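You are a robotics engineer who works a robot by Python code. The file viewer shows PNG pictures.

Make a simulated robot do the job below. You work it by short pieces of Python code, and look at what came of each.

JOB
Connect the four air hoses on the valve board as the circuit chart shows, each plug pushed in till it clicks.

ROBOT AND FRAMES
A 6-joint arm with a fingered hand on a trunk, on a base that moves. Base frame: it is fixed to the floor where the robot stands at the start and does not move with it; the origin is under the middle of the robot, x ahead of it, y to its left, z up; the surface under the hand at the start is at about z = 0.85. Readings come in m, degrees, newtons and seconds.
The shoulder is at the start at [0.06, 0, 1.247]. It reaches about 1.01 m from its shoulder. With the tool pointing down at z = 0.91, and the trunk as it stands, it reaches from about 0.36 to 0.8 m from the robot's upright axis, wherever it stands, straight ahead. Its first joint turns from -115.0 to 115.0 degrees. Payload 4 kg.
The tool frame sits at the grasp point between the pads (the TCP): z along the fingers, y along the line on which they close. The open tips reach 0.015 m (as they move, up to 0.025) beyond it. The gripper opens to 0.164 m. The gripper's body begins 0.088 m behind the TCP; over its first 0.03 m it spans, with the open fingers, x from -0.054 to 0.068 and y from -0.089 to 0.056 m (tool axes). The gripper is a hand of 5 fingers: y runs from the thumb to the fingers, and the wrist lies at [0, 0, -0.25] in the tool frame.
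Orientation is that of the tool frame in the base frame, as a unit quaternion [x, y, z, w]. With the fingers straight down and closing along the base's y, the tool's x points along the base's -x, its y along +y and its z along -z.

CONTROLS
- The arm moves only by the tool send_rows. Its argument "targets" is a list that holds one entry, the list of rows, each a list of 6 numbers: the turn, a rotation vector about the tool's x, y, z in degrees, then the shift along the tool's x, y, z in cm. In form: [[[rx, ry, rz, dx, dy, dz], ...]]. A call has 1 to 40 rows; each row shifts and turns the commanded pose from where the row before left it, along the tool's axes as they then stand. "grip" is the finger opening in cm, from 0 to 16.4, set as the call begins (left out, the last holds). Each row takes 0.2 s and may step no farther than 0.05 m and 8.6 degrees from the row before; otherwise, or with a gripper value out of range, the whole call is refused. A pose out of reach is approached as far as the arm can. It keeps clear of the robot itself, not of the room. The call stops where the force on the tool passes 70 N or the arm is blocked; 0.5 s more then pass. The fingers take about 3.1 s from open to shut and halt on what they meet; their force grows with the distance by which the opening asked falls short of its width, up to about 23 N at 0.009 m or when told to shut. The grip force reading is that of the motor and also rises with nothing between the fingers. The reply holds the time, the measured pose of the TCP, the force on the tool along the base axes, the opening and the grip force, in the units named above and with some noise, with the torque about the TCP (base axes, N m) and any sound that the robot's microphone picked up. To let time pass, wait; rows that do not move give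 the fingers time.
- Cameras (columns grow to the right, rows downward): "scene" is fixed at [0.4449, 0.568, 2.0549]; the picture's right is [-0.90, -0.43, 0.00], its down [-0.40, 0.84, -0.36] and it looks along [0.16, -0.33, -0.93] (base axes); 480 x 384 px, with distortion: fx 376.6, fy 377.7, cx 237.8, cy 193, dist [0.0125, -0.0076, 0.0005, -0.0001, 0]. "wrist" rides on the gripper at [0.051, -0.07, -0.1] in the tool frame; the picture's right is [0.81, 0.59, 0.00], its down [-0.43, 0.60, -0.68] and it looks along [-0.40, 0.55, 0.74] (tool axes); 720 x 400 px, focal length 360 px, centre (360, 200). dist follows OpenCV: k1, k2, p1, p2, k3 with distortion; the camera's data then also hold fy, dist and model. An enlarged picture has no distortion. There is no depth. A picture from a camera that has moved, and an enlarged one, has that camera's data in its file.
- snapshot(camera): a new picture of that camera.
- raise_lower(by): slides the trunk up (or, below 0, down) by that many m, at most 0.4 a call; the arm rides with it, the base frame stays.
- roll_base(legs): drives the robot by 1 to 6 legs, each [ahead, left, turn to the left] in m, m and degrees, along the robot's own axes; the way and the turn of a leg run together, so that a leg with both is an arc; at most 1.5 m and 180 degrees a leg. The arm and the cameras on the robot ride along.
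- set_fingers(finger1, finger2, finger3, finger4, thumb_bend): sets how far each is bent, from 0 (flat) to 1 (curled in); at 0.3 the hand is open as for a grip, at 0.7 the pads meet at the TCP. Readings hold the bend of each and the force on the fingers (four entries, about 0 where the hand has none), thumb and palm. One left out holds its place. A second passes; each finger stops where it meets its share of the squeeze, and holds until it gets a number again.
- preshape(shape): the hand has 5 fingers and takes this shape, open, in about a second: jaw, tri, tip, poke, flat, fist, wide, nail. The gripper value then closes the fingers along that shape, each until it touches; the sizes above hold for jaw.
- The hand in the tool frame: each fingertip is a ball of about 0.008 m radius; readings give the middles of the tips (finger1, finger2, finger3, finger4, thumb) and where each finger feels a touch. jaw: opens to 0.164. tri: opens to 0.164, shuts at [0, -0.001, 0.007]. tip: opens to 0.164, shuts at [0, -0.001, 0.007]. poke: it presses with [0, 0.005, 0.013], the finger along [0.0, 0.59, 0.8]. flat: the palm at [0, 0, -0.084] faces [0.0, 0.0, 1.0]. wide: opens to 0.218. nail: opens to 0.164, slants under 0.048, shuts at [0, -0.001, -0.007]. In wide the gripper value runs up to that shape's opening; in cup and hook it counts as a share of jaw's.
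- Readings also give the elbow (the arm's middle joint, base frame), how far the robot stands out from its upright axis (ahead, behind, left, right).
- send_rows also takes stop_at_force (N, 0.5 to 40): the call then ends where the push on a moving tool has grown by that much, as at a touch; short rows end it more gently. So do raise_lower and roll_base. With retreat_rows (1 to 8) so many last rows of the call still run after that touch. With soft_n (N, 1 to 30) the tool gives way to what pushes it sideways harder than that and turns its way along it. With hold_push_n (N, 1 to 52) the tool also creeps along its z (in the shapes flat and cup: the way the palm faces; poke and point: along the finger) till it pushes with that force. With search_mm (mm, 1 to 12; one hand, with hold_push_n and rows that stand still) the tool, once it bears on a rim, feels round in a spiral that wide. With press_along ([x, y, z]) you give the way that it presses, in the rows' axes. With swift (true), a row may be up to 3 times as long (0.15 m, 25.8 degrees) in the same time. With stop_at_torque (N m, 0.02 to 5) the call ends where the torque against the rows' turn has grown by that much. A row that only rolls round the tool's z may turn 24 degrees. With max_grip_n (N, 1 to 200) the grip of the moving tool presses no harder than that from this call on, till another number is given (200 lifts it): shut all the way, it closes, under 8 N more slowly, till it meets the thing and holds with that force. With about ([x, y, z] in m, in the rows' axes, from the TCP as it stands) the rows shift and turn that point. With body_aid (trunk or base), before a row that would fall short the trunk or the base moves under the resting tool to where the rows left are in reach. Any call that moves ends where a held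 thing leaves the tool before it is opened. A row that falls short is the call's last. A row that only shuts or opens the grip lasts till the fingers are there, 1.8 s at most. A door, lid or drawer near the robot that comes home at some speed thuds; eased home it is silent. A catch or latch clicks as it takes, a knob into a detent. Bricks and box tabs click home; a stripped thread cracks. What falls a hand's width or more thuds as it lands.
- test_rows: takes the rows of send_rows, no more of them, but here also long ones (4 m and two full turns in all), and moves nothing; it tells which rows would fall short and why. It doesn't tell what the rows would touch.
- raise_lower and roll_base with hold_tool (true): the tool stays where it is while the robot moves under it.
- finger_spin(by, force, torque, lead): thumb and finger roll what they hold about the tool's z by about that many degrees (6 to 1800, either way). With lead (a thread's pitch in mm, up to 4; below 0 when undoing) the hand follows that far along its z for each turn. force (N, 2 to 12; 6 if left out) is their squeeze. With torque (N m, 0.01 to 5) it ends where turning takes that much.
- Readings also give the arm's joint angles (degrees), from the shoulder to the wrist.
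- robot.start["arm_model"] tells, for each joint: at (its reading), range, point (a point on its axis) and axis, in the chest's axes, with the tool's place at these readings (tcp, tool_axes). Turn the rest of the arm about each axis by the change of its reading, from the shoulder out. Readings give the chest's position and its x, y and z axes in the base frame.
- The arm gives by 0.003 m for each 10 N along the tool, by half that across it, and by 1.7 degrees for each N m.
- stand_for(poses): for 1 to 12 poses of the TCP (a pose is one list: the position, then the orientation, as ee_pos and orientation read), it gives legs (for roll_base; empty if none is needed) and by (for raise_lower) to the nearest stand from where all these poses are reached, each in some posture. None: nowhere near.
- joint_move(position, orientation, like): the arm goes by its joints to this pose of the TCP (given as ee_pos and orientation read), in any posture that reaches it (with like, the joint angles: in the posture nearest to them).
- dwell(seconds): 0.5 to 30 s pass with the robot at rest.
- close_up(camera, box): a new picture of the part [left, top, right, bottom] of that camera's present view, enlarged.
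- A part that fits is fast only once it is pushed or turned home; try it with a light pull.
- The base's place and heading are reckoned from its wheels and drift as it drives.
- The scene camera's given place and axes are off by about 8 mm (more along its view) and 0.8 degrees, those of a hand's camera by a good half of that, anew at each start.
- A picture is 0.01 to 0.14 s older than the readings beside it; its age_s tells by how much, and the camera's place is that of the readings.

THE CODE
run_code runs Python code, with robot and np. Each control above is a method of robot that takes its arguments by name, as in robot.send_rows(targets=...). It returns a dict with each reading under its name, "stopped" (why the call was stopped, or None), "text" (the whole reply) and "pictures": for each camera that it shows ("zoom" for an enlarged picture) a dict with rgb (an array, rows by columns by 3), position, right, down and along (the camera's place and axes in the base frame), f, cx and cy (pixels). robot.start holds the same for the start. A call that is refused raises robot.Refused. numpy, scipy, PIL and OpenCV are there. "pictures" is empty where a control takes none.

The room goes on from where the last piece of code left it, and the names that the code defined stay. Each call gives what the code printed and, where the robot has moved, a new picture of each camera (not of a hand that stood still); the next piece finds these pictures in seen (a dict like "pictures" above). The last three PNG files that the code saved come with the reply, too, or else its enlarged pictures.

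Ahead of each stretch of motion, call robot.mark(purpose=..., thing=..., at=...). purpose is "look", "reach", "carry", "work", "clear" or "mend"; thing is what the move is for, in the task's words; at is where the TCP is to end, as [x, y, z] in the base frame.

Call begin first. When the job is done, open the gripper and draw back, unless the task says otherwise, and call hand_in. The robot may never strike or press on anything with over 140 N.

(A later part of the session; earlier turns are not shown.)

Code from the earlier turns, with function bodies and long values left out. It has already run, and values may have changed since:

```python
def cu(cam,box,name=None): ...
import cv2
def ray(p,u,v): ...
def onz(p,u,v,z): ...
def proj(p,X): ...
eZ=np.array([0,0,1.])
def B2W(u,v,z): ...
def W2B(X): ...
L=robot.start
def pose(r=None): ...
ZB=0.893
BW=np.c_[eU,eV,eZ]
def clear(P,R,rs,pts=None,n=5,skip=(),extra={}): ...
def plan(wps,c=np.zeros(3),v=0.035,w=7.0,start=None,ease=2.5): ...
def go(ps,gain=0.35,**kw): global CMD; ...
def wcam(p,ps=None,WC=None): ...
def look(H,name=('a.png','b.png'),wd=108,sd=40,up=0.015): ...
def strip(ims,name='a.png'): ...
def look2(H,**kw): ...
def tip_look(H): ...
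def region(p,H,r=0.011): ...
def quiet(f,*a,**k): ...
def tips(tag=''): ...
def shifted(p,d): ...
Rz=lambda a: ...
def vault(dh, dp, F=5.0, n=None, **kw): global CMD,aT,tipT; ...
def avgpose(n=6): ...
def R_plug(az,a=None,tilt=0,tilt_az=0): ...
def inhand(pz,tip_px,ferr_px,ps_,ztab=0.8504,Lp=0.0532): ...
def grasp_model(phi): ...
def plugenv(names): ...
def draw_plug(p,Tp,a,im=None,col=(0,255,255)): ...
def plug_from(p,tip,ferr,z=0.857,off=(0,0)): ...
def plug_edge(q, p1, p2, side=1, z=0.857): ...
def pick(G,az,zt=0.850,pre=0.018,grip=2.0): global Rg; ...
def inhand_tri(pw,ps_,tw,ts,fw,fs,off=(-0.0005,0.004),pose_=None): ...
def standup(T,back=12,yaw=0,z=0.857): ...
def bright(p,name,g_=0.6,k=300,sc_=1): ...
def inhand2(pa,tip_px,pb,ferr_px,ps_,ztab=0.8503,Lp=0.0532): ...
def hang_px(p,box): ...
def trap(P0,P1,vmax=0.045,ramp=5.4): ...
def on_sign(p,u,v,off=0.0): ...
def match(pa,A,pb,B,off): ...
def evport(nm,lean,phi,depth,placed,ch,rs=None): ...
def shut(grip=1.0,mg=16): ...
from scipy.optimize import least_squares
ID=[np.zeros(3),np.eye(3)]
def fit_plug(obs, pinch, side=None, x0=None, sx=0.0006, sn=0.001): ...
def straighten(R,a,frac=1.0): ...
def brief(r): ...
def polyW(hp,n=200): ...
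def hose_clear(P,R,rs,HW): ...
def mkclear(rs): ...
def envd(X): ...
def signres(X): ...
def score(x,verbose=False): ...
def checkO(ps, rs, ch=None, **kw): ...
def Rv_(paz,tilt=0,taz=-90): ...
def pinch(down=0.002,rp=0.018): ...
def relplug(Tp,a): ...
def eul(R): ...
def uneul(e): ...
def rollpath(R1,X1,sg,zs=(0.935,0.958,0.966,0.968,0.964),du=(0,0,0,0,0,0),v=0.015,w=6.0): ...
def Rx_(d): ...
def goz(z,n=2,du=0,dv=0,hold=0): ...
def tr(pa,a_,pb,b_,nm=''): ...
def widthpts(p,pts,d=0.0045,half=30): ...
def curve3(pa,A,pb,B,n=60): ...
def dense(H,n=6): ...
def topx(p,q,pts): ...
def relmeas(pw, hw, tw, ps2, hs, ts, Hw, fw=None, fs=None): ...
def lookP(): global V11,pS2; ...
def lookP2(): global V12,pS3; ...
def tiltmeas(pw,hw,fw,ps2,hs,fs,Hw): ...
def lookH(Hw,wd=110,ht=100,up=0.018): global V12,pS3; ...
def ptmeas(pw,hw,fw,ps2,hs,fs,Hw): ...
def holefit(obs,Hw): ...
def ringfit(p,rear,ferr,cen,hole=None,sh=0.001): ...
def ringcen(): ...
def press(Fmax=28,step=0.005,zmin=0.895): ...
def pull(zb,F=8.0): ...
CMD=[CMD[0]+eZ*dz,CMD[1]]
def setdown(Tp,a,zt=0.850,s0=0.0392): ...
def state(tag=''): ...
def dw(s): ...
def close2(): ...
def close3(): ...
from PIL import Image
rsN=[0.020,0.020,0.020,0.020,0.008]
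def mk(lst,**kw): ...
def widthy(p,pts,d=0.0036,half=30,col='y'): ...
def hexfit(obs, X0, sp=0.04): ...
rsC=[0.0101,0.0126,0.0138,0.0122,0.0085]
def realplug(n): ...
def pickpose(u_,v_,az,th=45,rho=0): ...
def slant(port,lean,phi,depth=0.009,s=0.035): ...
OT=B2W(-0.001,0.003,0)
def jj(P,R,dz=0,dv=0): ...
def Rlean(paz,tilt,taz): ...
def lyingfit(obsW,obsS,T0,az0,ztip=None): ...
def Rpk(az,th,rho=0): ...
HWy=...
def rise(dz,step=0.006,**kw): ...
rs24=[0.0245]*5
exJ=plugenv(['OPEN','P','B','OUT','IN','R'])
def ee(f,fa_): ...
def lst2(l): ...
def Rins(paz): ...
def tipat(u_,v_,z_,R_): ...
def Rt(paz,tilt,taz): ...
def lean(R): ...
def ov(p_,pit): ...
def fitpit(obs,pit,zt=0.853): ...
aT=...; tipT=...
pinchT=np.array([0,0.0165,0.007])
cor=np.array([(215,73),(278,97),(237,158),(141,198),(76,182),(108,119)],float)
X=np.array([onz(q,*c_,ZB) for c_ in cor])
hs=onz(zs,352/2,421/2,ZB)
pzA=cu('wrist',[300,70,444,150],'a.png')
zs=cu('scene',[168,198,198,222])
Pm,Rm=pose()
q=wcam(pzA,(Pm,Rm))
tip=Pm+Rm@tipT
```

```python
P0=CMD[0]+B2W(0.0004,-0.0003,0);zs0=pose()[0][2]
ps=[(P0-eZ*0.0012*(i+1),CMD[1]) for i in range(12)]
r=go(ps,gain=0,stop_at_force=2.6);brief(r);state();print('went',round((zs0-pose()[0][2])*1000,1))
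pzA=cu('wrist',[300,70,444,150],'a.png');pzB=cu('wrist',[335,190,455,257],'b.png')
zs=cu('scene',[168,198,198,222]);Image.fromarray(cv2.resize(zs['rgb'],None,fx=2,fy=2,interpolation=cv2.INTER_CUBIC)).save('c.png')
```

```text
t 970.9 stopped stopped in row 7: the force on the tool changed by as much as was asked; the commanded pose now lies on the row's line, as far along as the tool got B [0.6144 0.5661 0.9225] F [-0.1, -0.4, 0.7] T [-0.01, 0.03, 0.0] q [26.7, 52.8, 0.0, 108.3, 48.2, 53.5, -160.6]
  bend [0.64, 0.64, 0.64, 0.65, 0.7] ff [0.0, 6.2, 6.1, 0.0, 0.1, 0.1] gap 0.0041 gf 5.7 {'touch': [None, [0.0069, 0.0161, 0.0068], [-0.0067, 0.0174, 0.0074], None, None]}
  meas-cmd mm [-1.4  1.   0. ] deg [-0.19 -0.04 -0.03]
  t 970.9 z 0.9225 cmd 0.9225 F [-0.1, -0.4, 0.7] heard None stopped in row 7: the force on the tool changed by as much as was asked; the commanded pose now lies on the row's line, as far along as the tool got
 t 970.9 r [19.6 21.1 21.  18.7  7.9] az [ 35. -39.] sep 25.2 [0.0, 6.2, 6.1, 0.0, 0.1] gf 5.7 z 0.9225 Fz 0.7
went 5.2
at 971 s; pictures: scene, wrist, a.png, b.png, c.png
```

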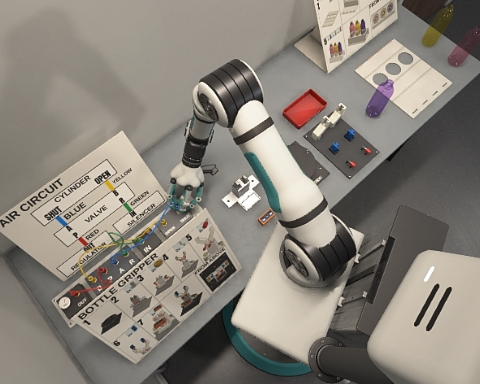

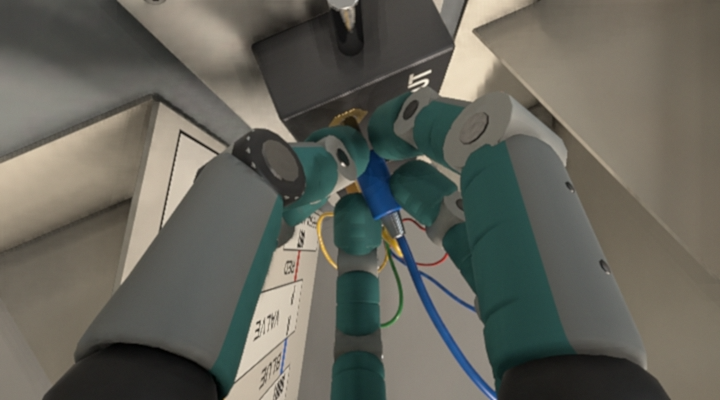

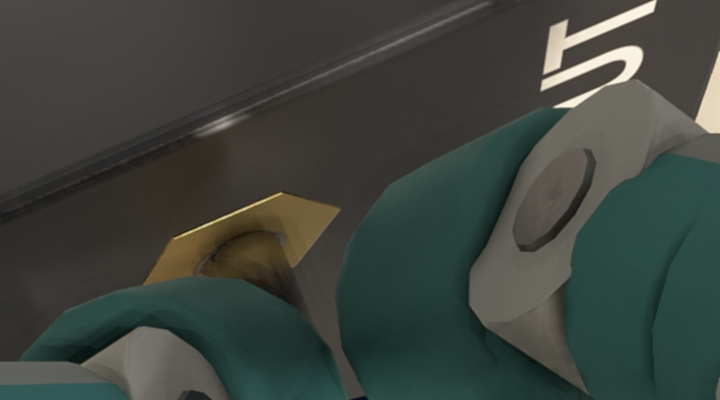

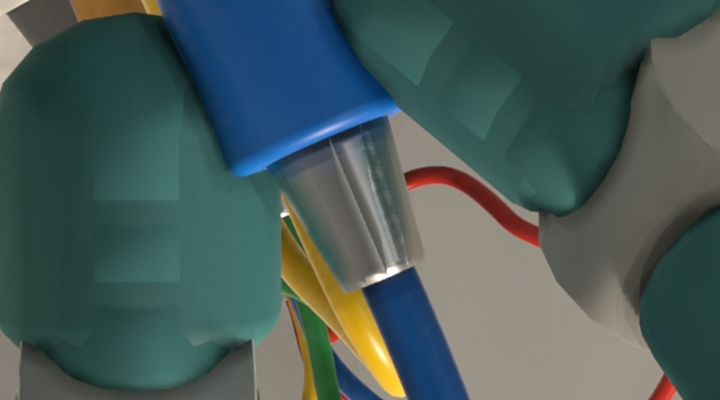

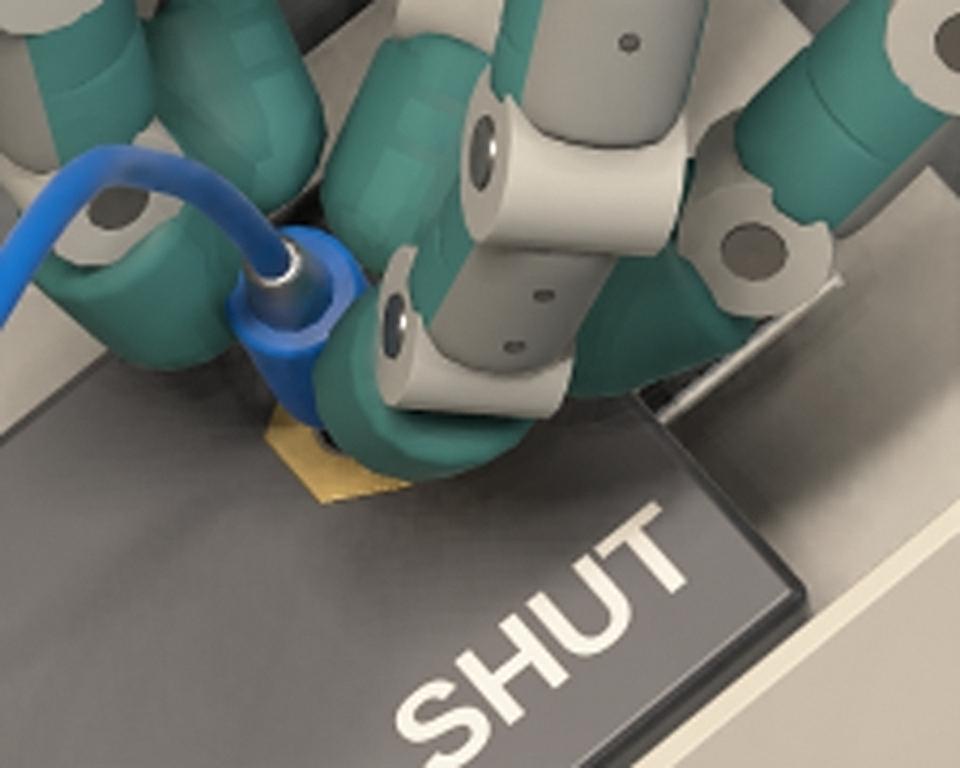

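```python
Pm,Rm=pose();q=wcam(pzA,(Pm,Rm));tip=Pm+Rm@tipT
for hh in (0.0,-0.001):
    fe=onz(zs,274/2,261/2,ZB+hh+0.0532);re=onz(zs,297/2,291/2,ZB+hh+0.0435)
    print(hh,'hole-ferr',np.round((hs-fe)@BW*1000,1),'hole-rear',np.round((hs-re)@BW*1000,1))
pq=cu('wrist',[325,100,375,128],'a.png')
print(dw(0.5) and None, L.get('mean force'))
```

```text
0.0 hole-ferr [  1.   -0.7 -53.2] hole-rear [  1.4   0.  -43.5]
-0.001 hole-ferr [  0.6  -0.6 -52.2] hole-rear [  1.    0.1 -42.5]
dwell t 971.4 r [19.6 21.1 21.  18.7  7.9] az [ 35. -39.] sep 25.2 [0.0, 6.1, 6.0, 0.1, 0.1] gf 5.7 z 0.9226 Fz 0.0
None [-0.05, -0.2, -0.39]
at 971 s; pictures: scene, wrist, a.png
```

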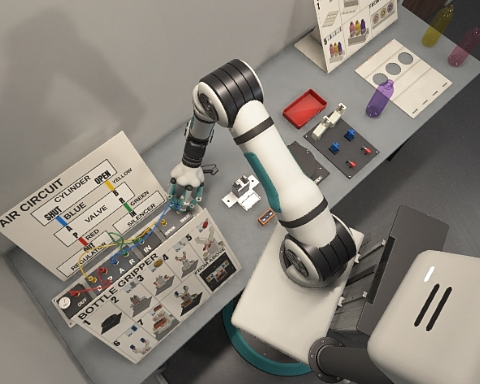

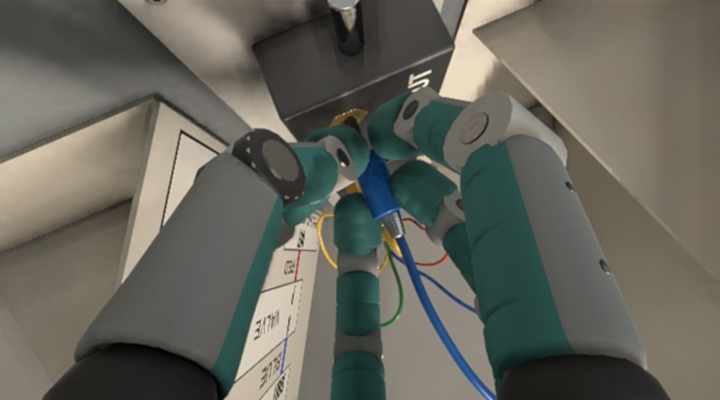

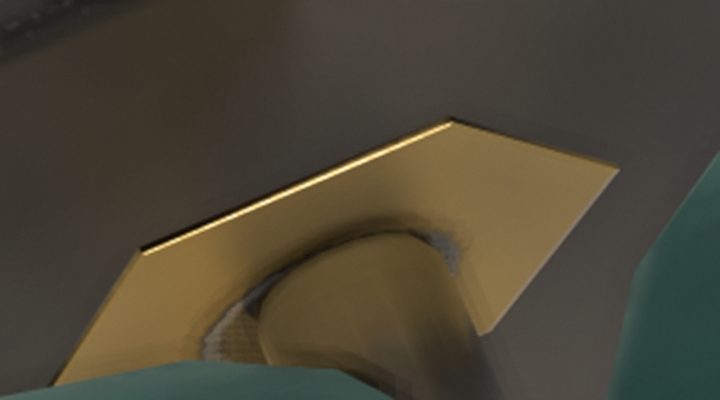

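```python
P0=CMD[0]+B2W(0.0009,0.0005,0.0004);zs1=pose()[0][2]
ps=[(P0,CMD[1])]*2+[(P0-eZ*0.0012*(i+1),CMD[1]) for i in range(8)]
r=go(ps,gain=0,stop_at_force=3.0);brief(r);state();print('went',round((zs1-pose()[0][2])*1000,1))
pq=cu('wrist',[315,100,395,145],'a.png');pzB=cu('wrist',[335,190,455,257],'b.png')
zs=cu('scene',[168,198,198,222]);Image.fromarray(cv2.resize(zs['rgb'],None,fx=2,fy=2,interpolation=cv2.INTER_CUBIC)).save('c.png')
```

```text
t 973.7 stopped stopped in row 9: the force on the tool changed by as much as was asked; the commanded pose now lies on the row's line, as far along as the tool got B [0.6159 0.5655 0.9171] F [0.4, -0.4, 0.1] T [0.01, -0.03, 0.0] q [26.7, 53.8, 0.0, 107.7, 48.4, 53.3, -160.9]
  bend [0.64, 0.64, 0.64, 0.65, 0.7] ff [0.0, 6.0, 6.1, 0.0, 0.0, 0.0] gap 0.0041 gf 6.8 {'touch': [None, [0.0065, 0.0161, 0.0067], [-0.0074, 0.0168, 0.0073], None, None]}
  meas-cmd mm [-0.8 -0.1 -0. ] deg [-0.19 -0.04 -0.03]
  t 973.7 z 0.9171 cmd 0.9171 F [0.4, -0.4, 0.1] heard None stopped in row 9: the force on the tool changed by as much as was asked; the commanded pose now lies on the row's line, as far along as the tool got
 t 973.7 r [19.6 21.1 21.  18.7  7.9] az [ 35. -39.] sep 25.2 [0.0, 6.0, 6.1, 0.0, 0.0] gf 6.8 z 0.9171 Fz 0.1
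went 5.5
at 974 s; pictures: scene, wrist, a.png, b.png, c.png
```

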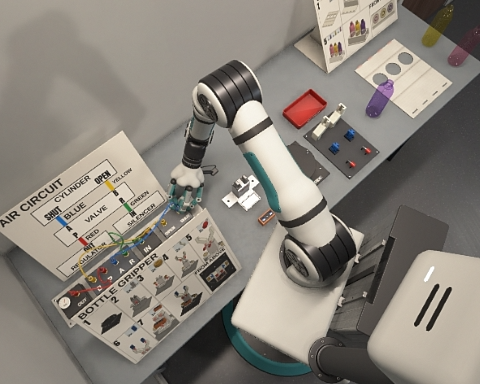

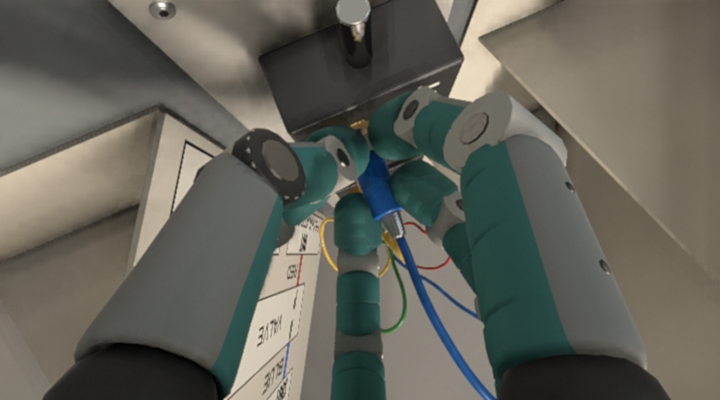

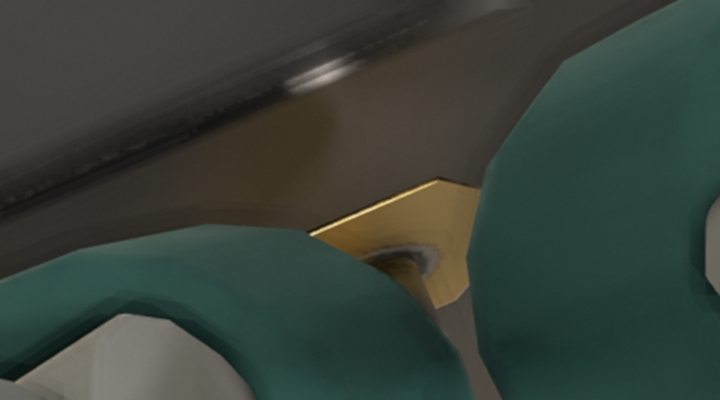

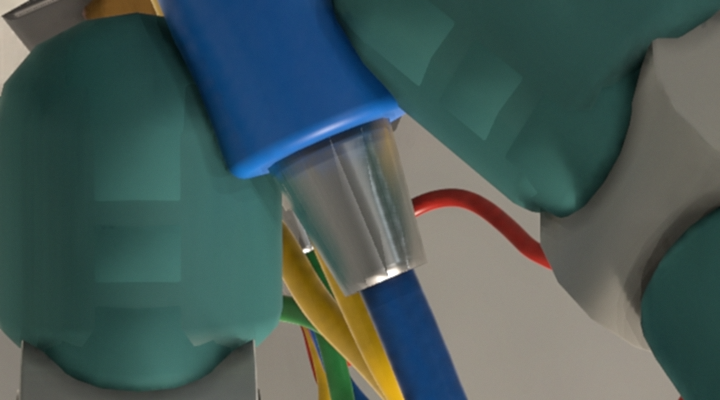

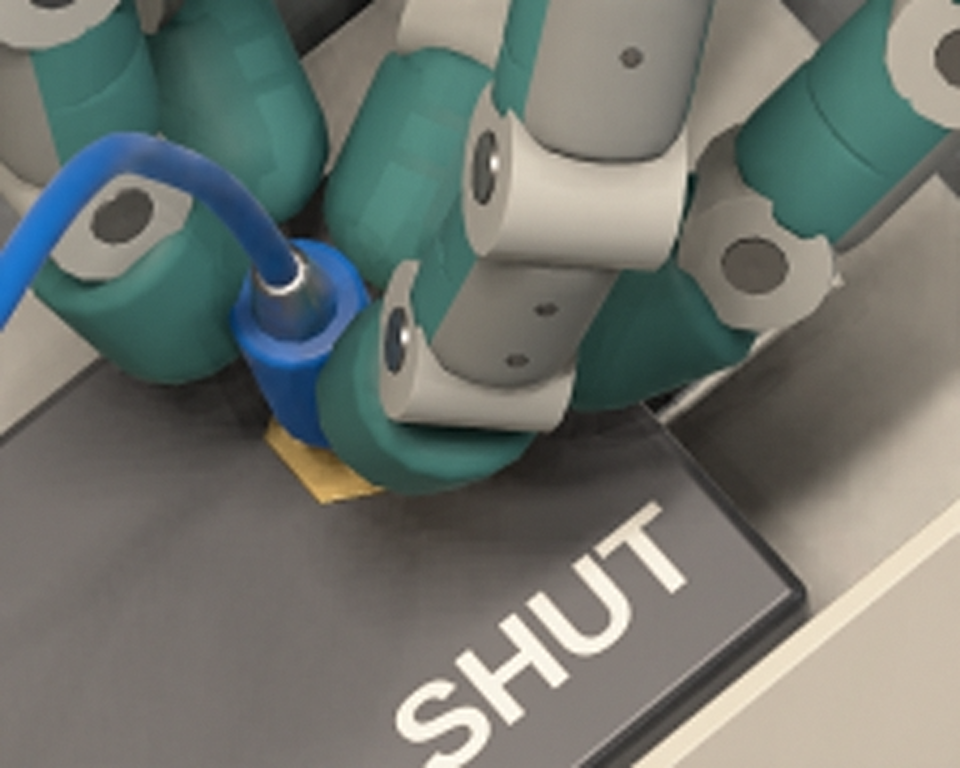

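```python
ps=[(CMD[0]-eZ*0.0011*(i+1),CMD[1]) for i in range(5)];ps+=[ps[-1]]
r=go(ps,gain=0,stop_at_force=6.0);brief(r);state();print('depth',round((zs1-pose()[0][2])*1000,1))
pzB=cu('wrist',[335,190,455,257],'b.png')
z3=cu('scene',[110,180,210,260],'c.png')
```

```text
t 975.1 stopped None B [0.6165 0.5666 0.9141] F [-0.3, -0.1, 2.4] T [0.06, 0.03, 0.01] q [26.6, 54.3, 0.0, 107.4, 48.5, 53.3, -161.0]
  bend [0.64, 0.64, 0.64, 0.65, 0.7] ff [0.0, 6.3, 6.3, 0.0, 0.0, 0.0] gap 0.0041 gf 6.7 {'touch': [None, [0.0067, 0.0162, 0.0071], [-0.0069, 0.0169, 0.0064], None, None]}
  meas-cmd mm [-0.2  1.   2.5] deg [ 0.03  0.1  -0.13]
  t 975.1 z 0.9141 cmd 0.9116 F [-0.3, -0.1, 2.4] heard None None
 t 975.1 r [19.6 21.1 22.3 18.7  7.9] az [ 35. -37.] sep 25.3 [0.0, 6.3, 6.3, 0.0, 0.0] gf 6.7 z 0.9141 Fz 2.4
depth 8.5
at 975 s; pictures: scene, wrist, b.png, c.png
```

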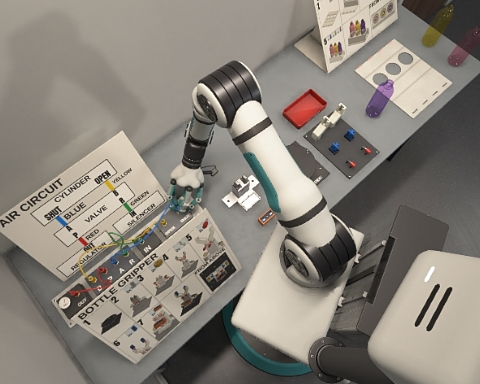

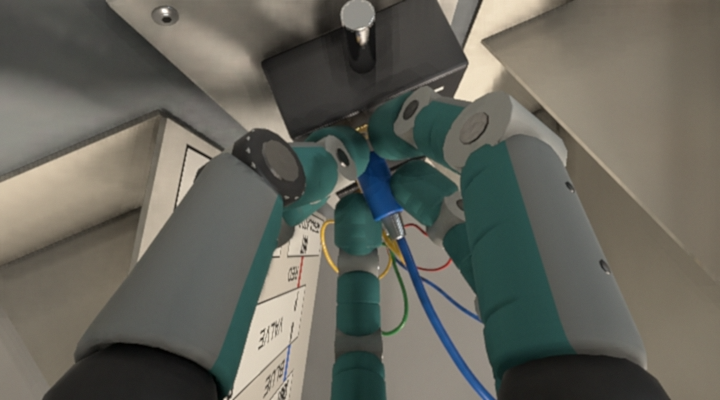

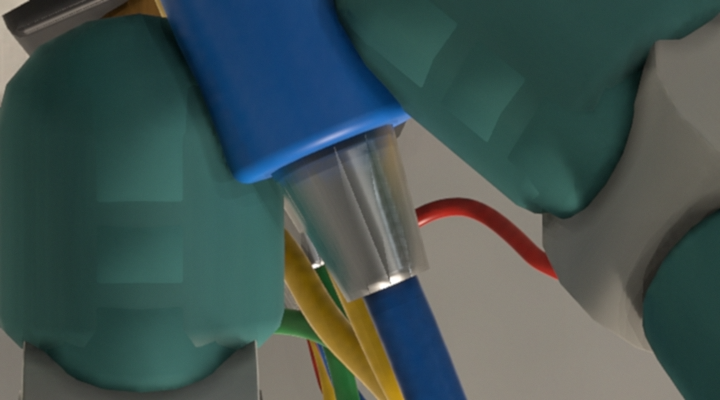

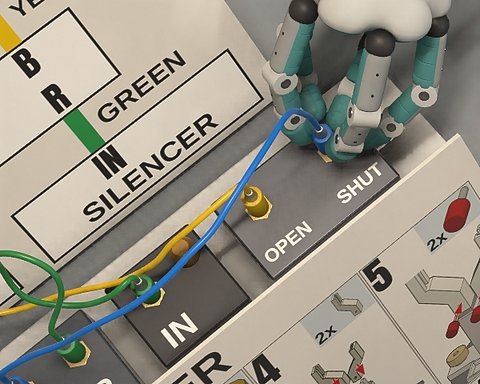

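```python
Xp=CMD[0]+CMD[1]@pinchT;print(W2B(Xp),W2B(pose()[0]+pose()[1]@pinchT))
for paz in (115,105,95,90):
    R_=Rv_(paz);P_=B2W(0.6085,0.581,0.9205)
    print(paz,jj(P_,R_),hose_clear(P_,R_,rsC,HWy),hose_clear(P_,R_,rs24,HWy),hose_clear(Xp-R_@pinchT,R_,rsN,HWy),clear(P_-OT,R_,rs24,n=3,extra=exJ))
Rup=Rv_(100)
ps=plan([(Xp+B2W(0,0,-0.0005),Rup)],pinchT,w=3.0);ps+=[ps[-1]]
checkO(ps,rsN,extra=exJ)
```

```text
[0.6097 0.581  0.9176] [0.6096 0.582  0.9201]
115 [4, 40, 122, 0, 18, -97] (np.float64(11.9), 'f3prox') (np.float64(8.3), 'f3prox') (np.float64(26.7), 'f3prox') [(7, 'plugOPEN', 'f3mid'), (12, 'blocks', 'f1tip'), (46, 'rib1', 'f2prox')]
105 [4, 40, 122, 0, 18, -87] (np.float64(18.5), 'f3prox') (np.float64(16.6), 'f3mid') (np.float64(33.0), 'f3prox') [(12, 'blocks', 'f1tip'), (13, 'plugOPEN', 'f3mid'), (50, 'air', 'f4prox')]
95 [4, 40, 122, 0, 18, -77] (np.float64(26.4), 'f3prox') (np.float64(24.7), 'f3mid') (np.float64(39.8), 'f3prox') [(12, 'blocks', 'f1tip'), (20, 'plugOPEN', 'f3mid'), (51, 'air', 'f4prox')]
90 [4, 40, 122, 0, 18, -72] (np.float64(27.4), 'f2prox') (np.float64(26.4), 'f2mid') (np.float64(39.2), 'f2prox') [(12, 'blocks', 'f1tip'), (23, 'plugOPEN', 'f2mid'), (52, 'air', 'f4prox')]
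18 rows; qmin [   6.   39.  107.   -0.   18. -161.] qmax [ 27.  54. 122.  49.  53. -84.] maxstep [ 2.  2.  2.  8.  3. 10.] end [  6.  39. 122.  -0.  18. -84.] 
    [(0, 'blocks', 'f5tip', 0), (27, 'air', 'f4prox', 0), (38, 'plugOPEN', 'f3mid', 15), (43, 'table', 'f5tip', 0), (47, 'module', 'cam', 0)]
at 975 s; pictures: none, as the robot has not moved
```

```python
robot.mark(purpose='work',thing='turn hand upright over the blue plug in SHUT',at=(Xp-Rup@pinchT).tolist())
Rup=Rv_(100)
ps=plan([(Xp+B2W(0,0,0.0),Rup)],pinchT,w=3.0);ps+=[ps[-1]]
r=go(ps,gain=0,stop_at_force=9);brief(r);state()
z2=cu('wrist',[305,110,455,260],'a.png')
z3=cu('scene',[110,180,210,260],'c.png')
```

```text
t 978.9 stopped None B [0.6123 0.5667 0.925 ] F [-0.2, -0.6, -0.4] T [0.02, 0.01, 0.02] q [5.7, 38.8, 0.0, 122.4, -0.4, 18.8, -83.0]
  bend [0.64, 0.63, 0.64, 0.65, 0.7] ff [0.0, 6.3, 5.8, 0.1, 0.1, 0.1] gap 0.0041 gf 6.3 {'touch': [None, [0.0068, 0.0171, 0.0071], [-0.0067, 0.0166, 0.007], None, None]}
  meas-cmd mm [-0.2  2.   0.4] deg [-0.25  0.05 -0.24]
  t 978.9 z 0.925 cmd 0.9246 F [-0.2, -0.6, -0.4] heard None None
 t 978.9 r [19.6 21.  20.5 18.7  7.9] az [ 37. -35.] sep 24.3 [0.0, 6.3, 5.8, 0.1, 0.1] gf 6.3 z 0.925 Fz -0.4
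at 979 s; pictures: scene, wrist, a.png, c.png
```

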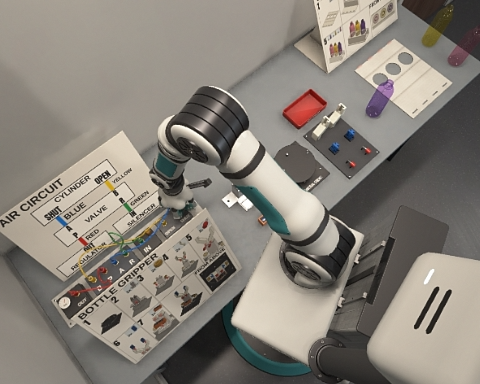

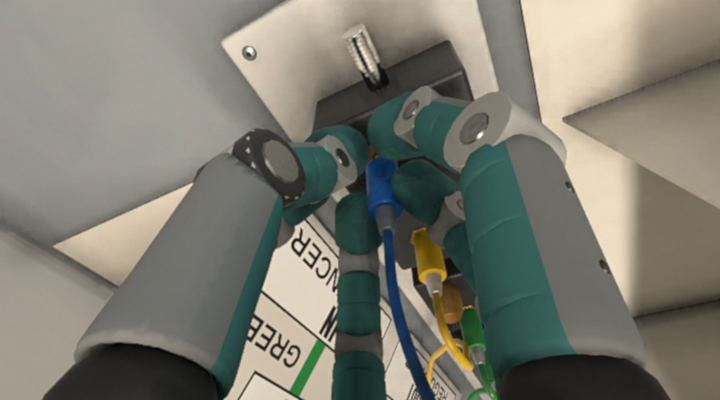

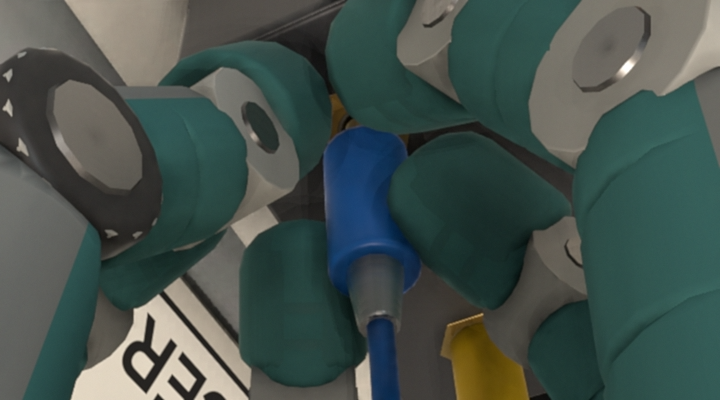

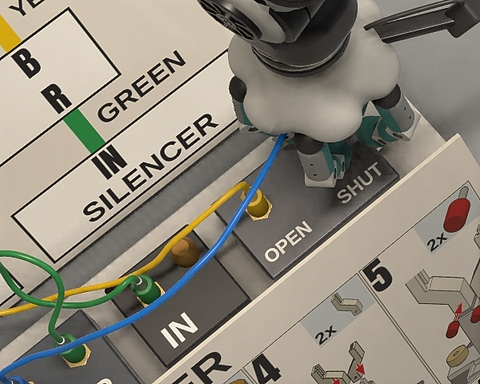

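```python
qT=wcam(z2,ID)
def f_(x):
    T_=np.array([x[0],x[1],x[2]]);a_=np.array([0,x[3],1.0]);a_/=np.linalg.norm(a_)
    k=qT['f']/0.14*0.0003
    return np.r_[(proj(qT,T_-a_*0.0435)-(375,272))/k,(proj(qT,T_-a_*0.0532)-(378,322))/k,(proj(qT,T_-a_*0.018)-(366,155))/k/2,x[0]/0.0005,x[3]/0.05]
s_=least_squares(f_,[0,0.0165,0.042,0],x_scale=[1e-3]*3+[0.02]);print(np.round(s_.x*1000,1),np.round(s_.fun,1))
Pm,Rm=pose();print('tip',W2B(Pm+Rm@s_.x[:3]))
a_=np.array([0,s_.x[3],1.0]);a_/=np.linalg.norm(a_)
Image.fromarray(draw_plug(qT,s_.x[:3],a_)).save('a.png')
```

```text
[  0.2  14.5  42.  -30.5] [-0.4 -0.3  0.5 -0.2 -0.6  1.3  0.3 -0.6]
tip [0.6097 0.5808 0.8829]
at 979 s; pictures: a.png
```

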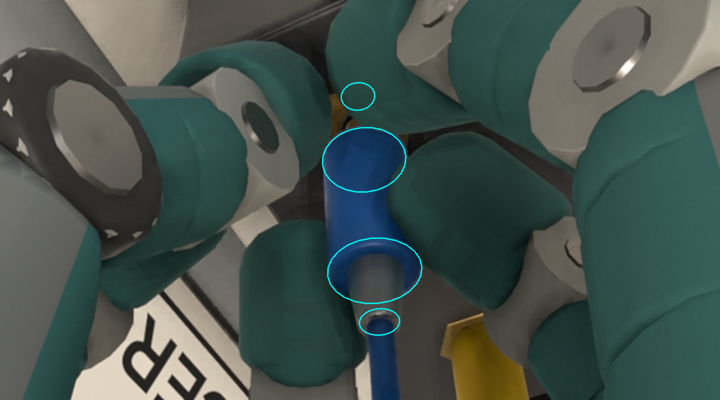

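```python
robot.mark(purpose='reach',thing='five-finger grip on the blue plug in SHUT',at=B2W(0.6095,0.582,0.9265).tolist())
quiet(go,[tuple(CMD)]*4,gain=0,grip=3.4);state()
Pc=CMD[0]+CMD[1]@np.array([0,0.0165,0])+eZ*0.0015
ps=plan([(Pc,CMD[1])],v=0.005,ease=1.5);ps+=[ps[-1]]
r=go(ps,gain=0,stop_at_force=4);state()
z2=cu('wrist',[305,110,415,230],'a.png')
```

```text
t 981.3 r [25.  26.  24.  25.3 24.9] az [ 35. -34.] sep 28.3 [0.0, 0.1, 0.0, 0.0, 0.0] gf 0.0 z 0.9245 Fz 0.1
t 982.8 stopped None B [0.609  0.5825 0.9262] F [-0.2, -0.4, 0.5] T [0.01, 0.01, 0.01] q [3.4, 38.8, 0.0, 122.2, -0.6, 19.0, -80.6]
  bend [0.62, 0.62, 0.62, 0.62, 0.61] ff [0.0, 0.0, 0.0, 0.0, 0.0, 0.0] gap 0.0352 gf 0.0 {}
  meas-cmd mm [-0.7  1.6  0.1] deg [-0.22 -0.06 -0.24]
 t 982.8 r [25.  26.  24.  25.3 24.9] az [ 35. -34.] sep 28.3 [0.0, 0.0, 0.0, 0.0, 0.0] gf 0.0 z 0.9262 Fz 0.5
at 983 s; pictures: scene, wrist, a.png
```

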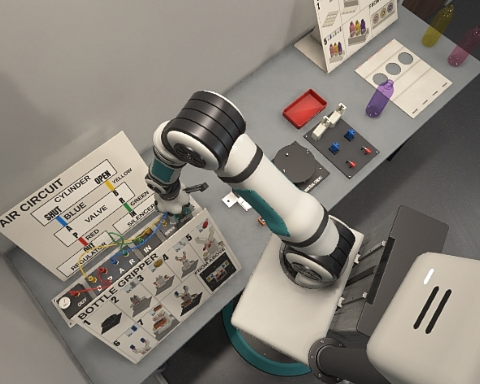

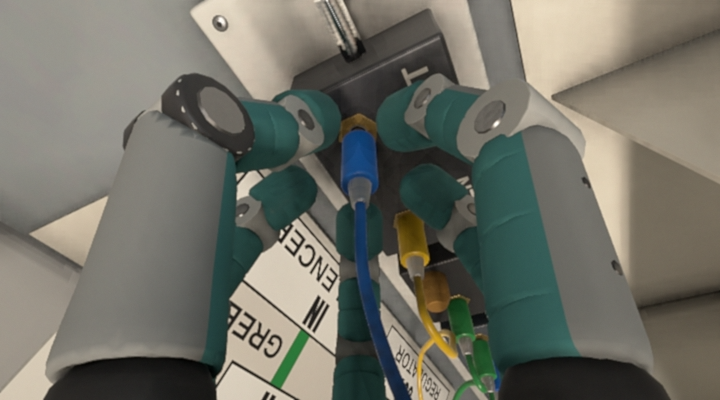

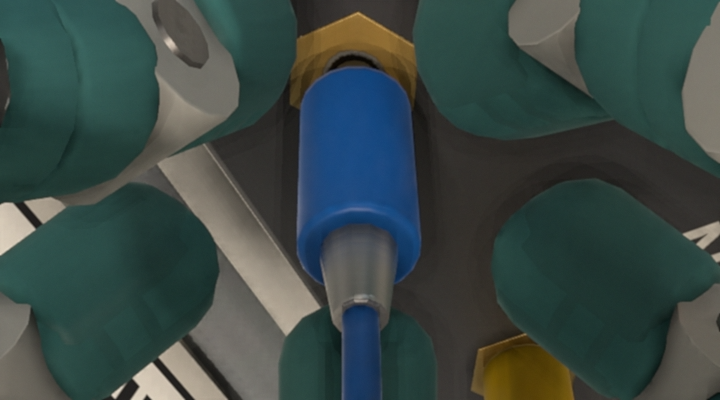

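```python
r=quiet(go,[tuple(CMD)]*8,gain=0,grip=0,max_grip_n=200);state();print(np.array(L['ft_force'])@BW)
if min(L['finger forces'][:5])<12: dw(1.0)
state();ringcen()
z2=cu('wrist',[305,110,415,230],'a.png')
```

```text
t 986.0 r [11.8 11.4 10.8 12.6 11.7] az [ 39. -38.] sep 13.9 [14.4, 15.4, 15.9, 12.9, 15.3] gf 15.9 z 0.926 Fz -0.1
[-1.1307  1.1539 -0.1   ]
 t 986.0 r [11.8 11.4 10.8 12.6 11.7] az [ 39. -38.] sep 13.9 [14.4, 15.4, 15.9, 12.9, 15.3] gf 15.9 z 0.926 Fz -0.1
ring centre [ 0.3 -0.7  6.7]
at 986 s; pictures: scene, wrist, a.png
```

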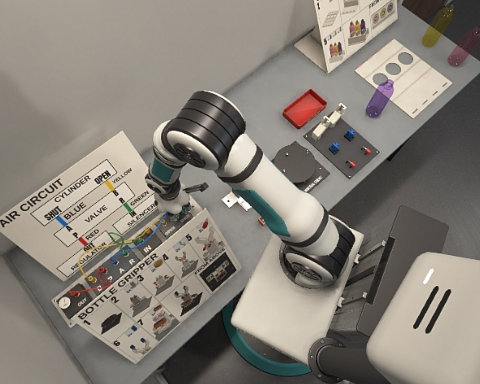

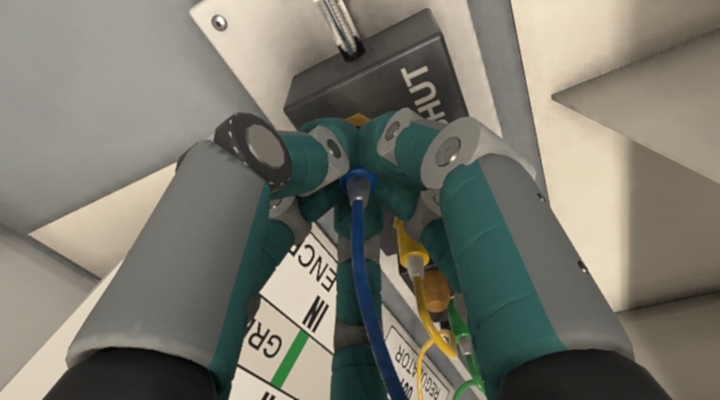

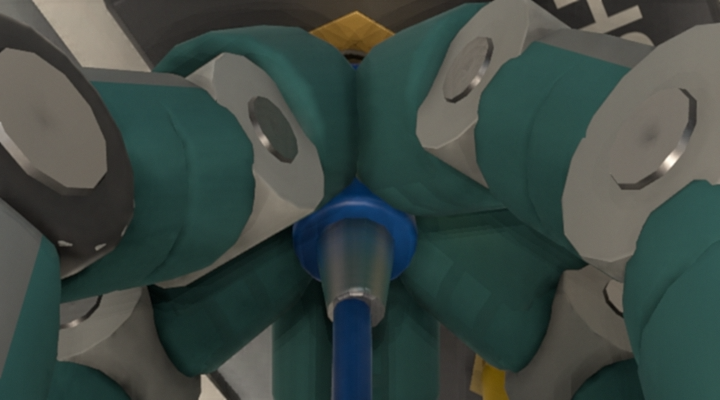

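```python
robot.mark(purpose='work',thing='push blue plug into cylinder port SHUT',at=B2W(0.609,0.5825,0.917).tolist())
h=press(step=0.0065);print(h);zb=pose()[0][2];state()
z2=cu('wrist',[305,110,415,230],'z2.png')
```

```text
t 987.0 z 0.9226 cmd 0.9196 F [-2.2, 2.2, 6.9] heard None None
     F [-2.9  1.2  6.9] ff [21.9, 23.1, 22.5, 19.7, 22.6]
  t 987.9 z 0.9177 cmd 0.9131 F [-3.1, 1.2, 9.6] heard snap None
     F [-3.3 -0.1  9.6] ff [22.4, 22.9, 23.1, 20.3, 23.7]
  t 988.7 z 0.9161 cmd 0.9066 F [-2.4, -1.4, 22.8] heard None None
     F [-1.7 -2.2 22.8] ff [24.1, 24.5, 24.7, 22.4, 26.6]
  t 989.4 z 0.9159 cmd 0.9035 F [-0.9, -0.1, 28.7] heard None None
     F [-0.8 -0.4 28.7] ff [24.6, 25.6, 25.7, 23.3, 27.3]
['snap']
 t 989.4 r [11.8 11.4 12.  10.9 11.7] az [ 39. -44.] sep 15.5 [24.6, 25.6, 25.7, 23.3, 27.3] gf 23.0 z 0.9159 Fz 28.7
at 989 s; pictures: scene, wrist, z2.png
```

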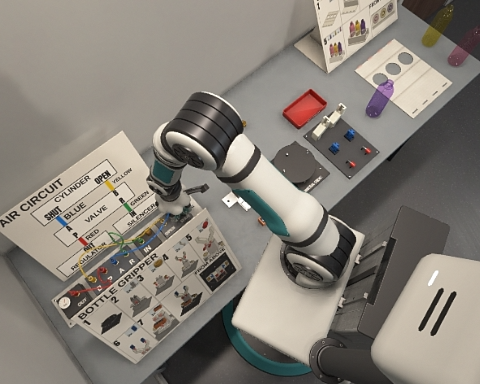

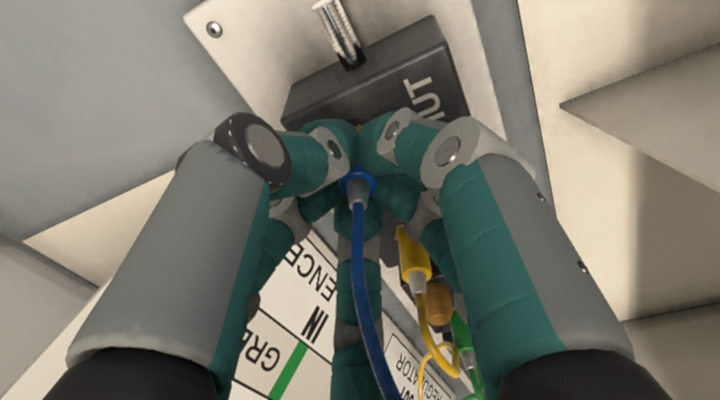

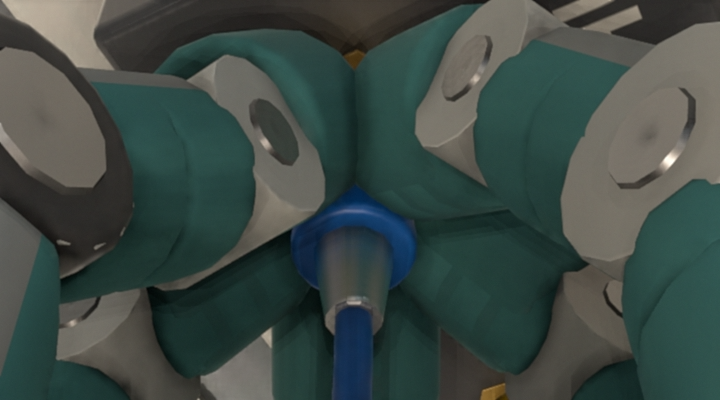

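```python
robot.mark(purpose='work',thing='light pull check of blue plug in SHUT',at=(pose()[0]+eZ*0.002).tolist())
ok=pull(zb);print(ok);state()
z2=cu('wrist',[305,110,415,230],'z2.png')
```

```text
t 990.9 z 0.9212 cmd 0.9224 F [3.9, 0.0, -3.4] heard None None
  t 991.8 z 0.9252 cmd 0.9241 F [3.9, 1.4, 0.1] heard None None
pull [3.0616 2.7922 0.1   ] rise 9.3
False
 t 991.8 r [11.8 11.4 12.  11.6 11.7] az [ 39. -44.] sep 15.5 [20.6, 22.8, 24.7, 21.5, 22.9] gf 23.0 z 0.9252 Fz 0.1
at 992 s; pictures: scene, wrist, z2.png
```

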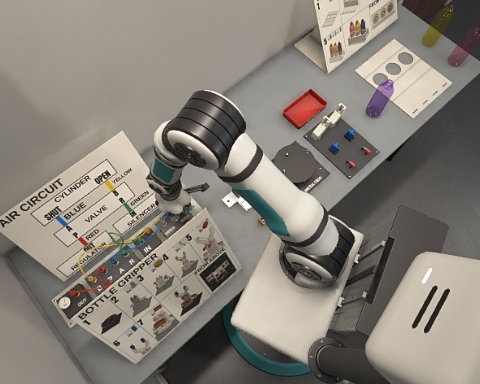

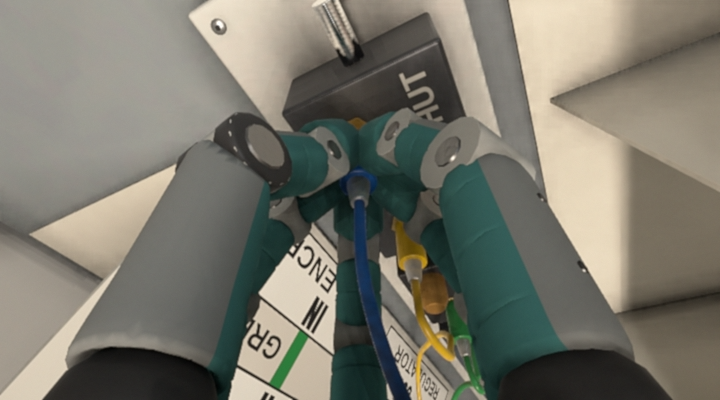

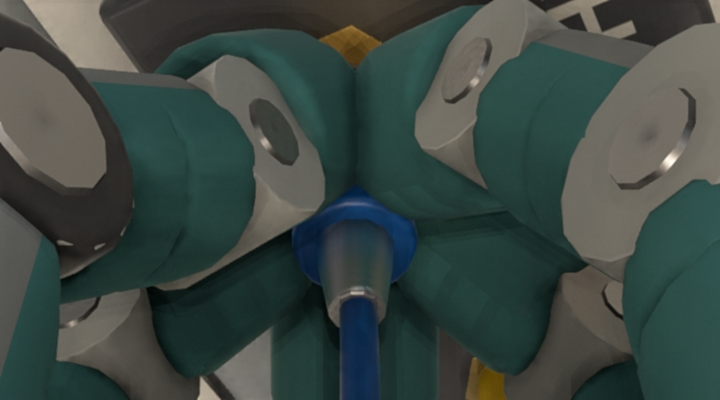

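```python
robot.mark(purpose='work',thing='lift blue plug clear and press it home again in SHUT',at=B2W(0.609,0.5825,0.916).tolist())
r=goz(zb+0.0225,n=4,du=0.0013,dv=0.0011,hold=1);print(W2B(pose()[0]))
pT=cu('wrist',[325,95,397,135],'a.png')
```

```text
t 993.1 z 0.9389 cmd 0.9384 F [0.0, -0.6, -0.1] heard pop None
[0.6079 0.5824 0.9389]
at 993 s; pictures: scene, wrist, a.png
```

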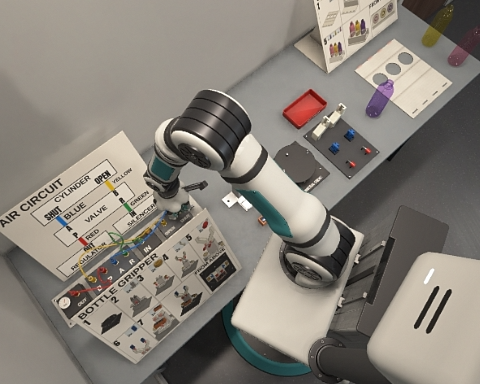

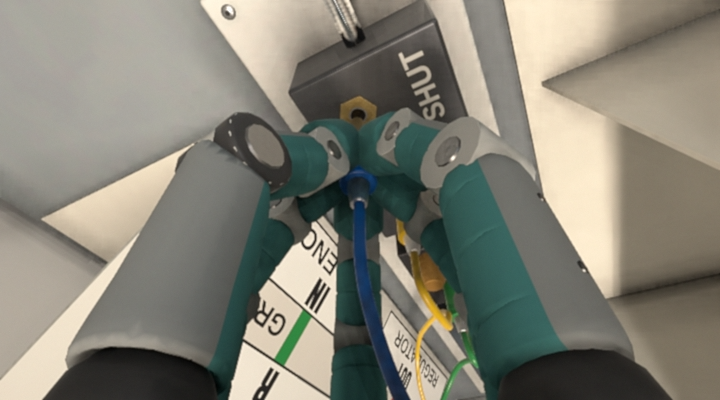

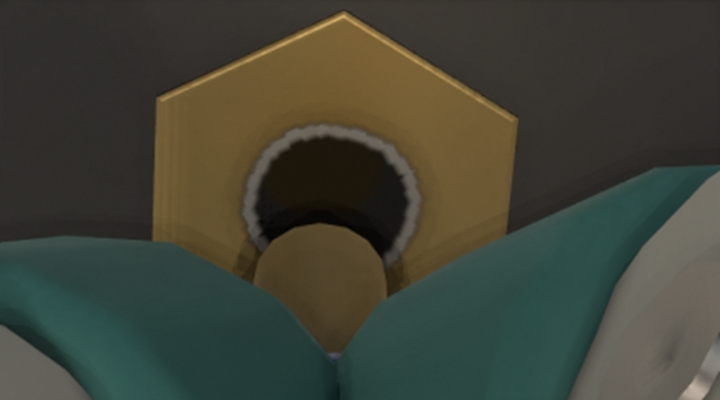

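```python
Pm,Rm=pose();q=wcam(pT,(Pm,Rm))
hole=onz(q,331,205,ZB)
for hh in (0.0035,0.0045,0.0055): print(hh,np.round((hole-onz(q,320,279,ZB+hh))@BW*1000,1))
dd=(hole-onz(q,320,279,ZB+0.0048))@BW
P0=CMD[0]+B2W(*(np.clip(dd[:2],-0.001,0.001)*0.7),0)
ps=[(P0,CMD[1])]+[(P0-eZ*0.0027*(i+1),CMD[1]) for i in range(5)]
r=go(ps,gain=0,stop_at_force=7);brief(r)
if pose()[0][2]<zb+0.0145:
    h=press(step=0.007);print(h);zb2=pose()[0][2];state()
z2=cu('wrist',[305,110,415,230],'z2.png')
```

```text
0.0035 [-1.2 -1.4 -3.5]
0.0045 [-1.  -0.9 -4.5]
0.0055 [-0.7 -0.3 -5.5]
t 994.6 stopped None B [0.6077 0.583  0.9275] F [1.4, 0.1, 1.5] T [0.02, -0.06, 0.02] q [3.4, 38.5, 0.0, 122.5, -0.5, 18.8, -80.6]
  bend [0.69, 0.69, 0.69, 0.69, 0.67] ff [21.4, 23.0, 24.2, 21.6, 24.0, 0.0] gap 0.0097 gf 23.2 {'touch': [[0.0058, -0.0021, 0.0057], [0.0038, 0.0044, 0.006], [-0.0042, 0.0057, 0.0059], [-0.0072, -0.0023, 0.0058], [-0.0005, -0.0066, 0.006]]}
  meas-cmd mm [0.5 2.3 2.6] deg [-0.19 -0.17 -0.35]
  t 994.6 z 0.9275 cmd 0.9249 F [1.4, 0.1, 1.5] heard None None
  t 995.5 z 0.9224 cmd 0.9179 F [1.3, -0.6, 7.8] heard None None
     F [ 1.4 -0.1  7.8] ff [22.1, 23.2, 24.3, 22.0, 25.0]
  t 996.3 z 0.9163 cmd 0.9109 F [0.2, -1.2, 12.1] heard snap None
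     F [ 0.6 -1.  12.1] ff [22.9, 23.9, 24.1, 21.8, 25.7]
  t 997.1 z 0.9176 cmd 0.9039 F [-3.6, -1.2, 29.3] heard None None
     F [-2.9 -2.5 29.3] ff [25.4, 25.8, 25.6, 22.6, 27.5]
['snap']
 t 997.1 r [11.8 11.4 12.  11.6 11.7] az [ 39. -44.] sep 15.5 [25.4, 25.8, 25.6, 22.6, 27.5] gf 22.8 z 0.9176 Fz 29.3
at 997 s; pictures: scene, wrist, z2.png
```

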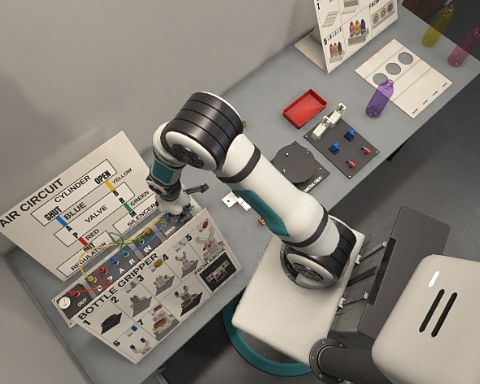

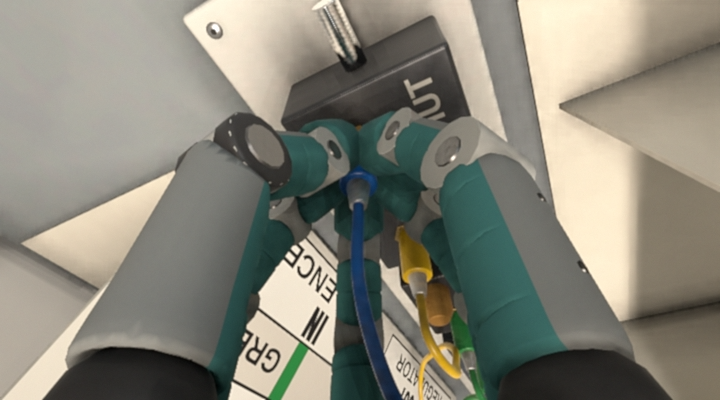

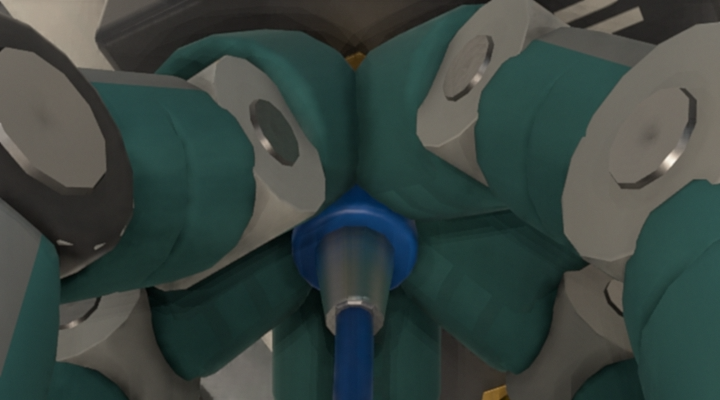

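```python
robot.mark(purpose='work',thing='light pull check of blue plug in SHUT',at=(pose()[0]+eZ*0.002).tolist())
zb=0.9163
ok=pull(zb);print(ok);state()
z2=cu('wrist',[305,110,415,230],'z2.png')
```

```text
t 998.6 z 0.9219 cmd 0.9228 F [0.7, 0.5, -9.7] heard None None
pull [ 0.4539  0.7308 -9.7   ] rise 5.6
True
 t 998.6 r [11.8 11.4 12.  11.6 11.7] az [ 39. -44.] sep 15.5 [21.5, 22.3, 23.5, 20.0, 23.1] gf 23.2 z 0.9219 Fz -9.7
at 999 s; pictures: scene, wrist, z2.png
```

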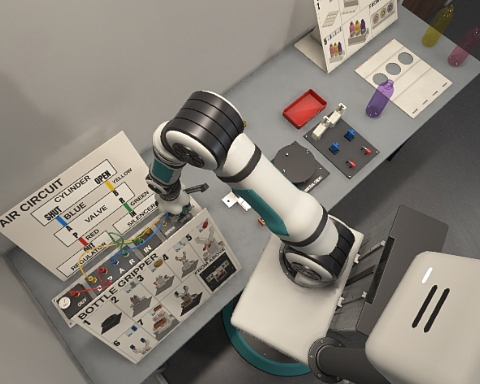

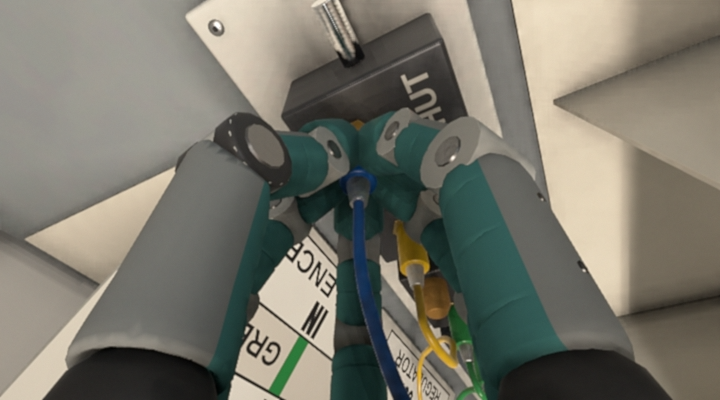

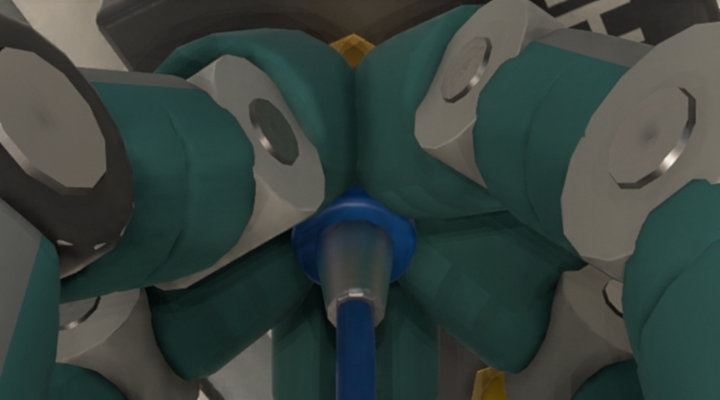

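```python
print(L.get('mean force'))
robot.mark(purpose='clear',thing='let go of blue plug in SHUT',at=B2W(0.61,0.57,0.99).tolist())
r=goz(zb+0.0002,n=3)
r=go([tuple(CMD)]*8,gain=0,grip=3.6);state()
z2=cu('wrist',[305,110,415,230],'z2.png')
```

```text
[1.12, -0.15, -9.6]
  t 999.4 z 0.9215 cmd 0.9165 F [0.0, -0.3, 6.4] heard None None
t 1002.6 stopped None B [0.6087 0.5833 0.9217] F [-1.0, 0.6, -0.8] T [0.0, -0.01, 0.01] q [3.4, 39.5, 0.0, 122.0, -0.6, 18.5, -80.6]
  bend [0.61, 0.61, 0.61, 0.61, 0.6] ff [0.0, 0.0, 0.0, 0.1, 0.1, 0.1] gap 0.0368 gf 0.1 {}
  meas-cmd mm [0.4 2.6 5.2] deg [-0.25  0.05 -0.24]
 t 1002.6 r [26.4 25.9 25.8 25.5 25.8] az [ 37. -35.] sep 30.2 [0.0, 0.0, 0.0, 0.1, 0.1] gf 0.1 z 0.9217 Fz -0.8
at 1003 s; pictures: scene, wrist, z2.png
```

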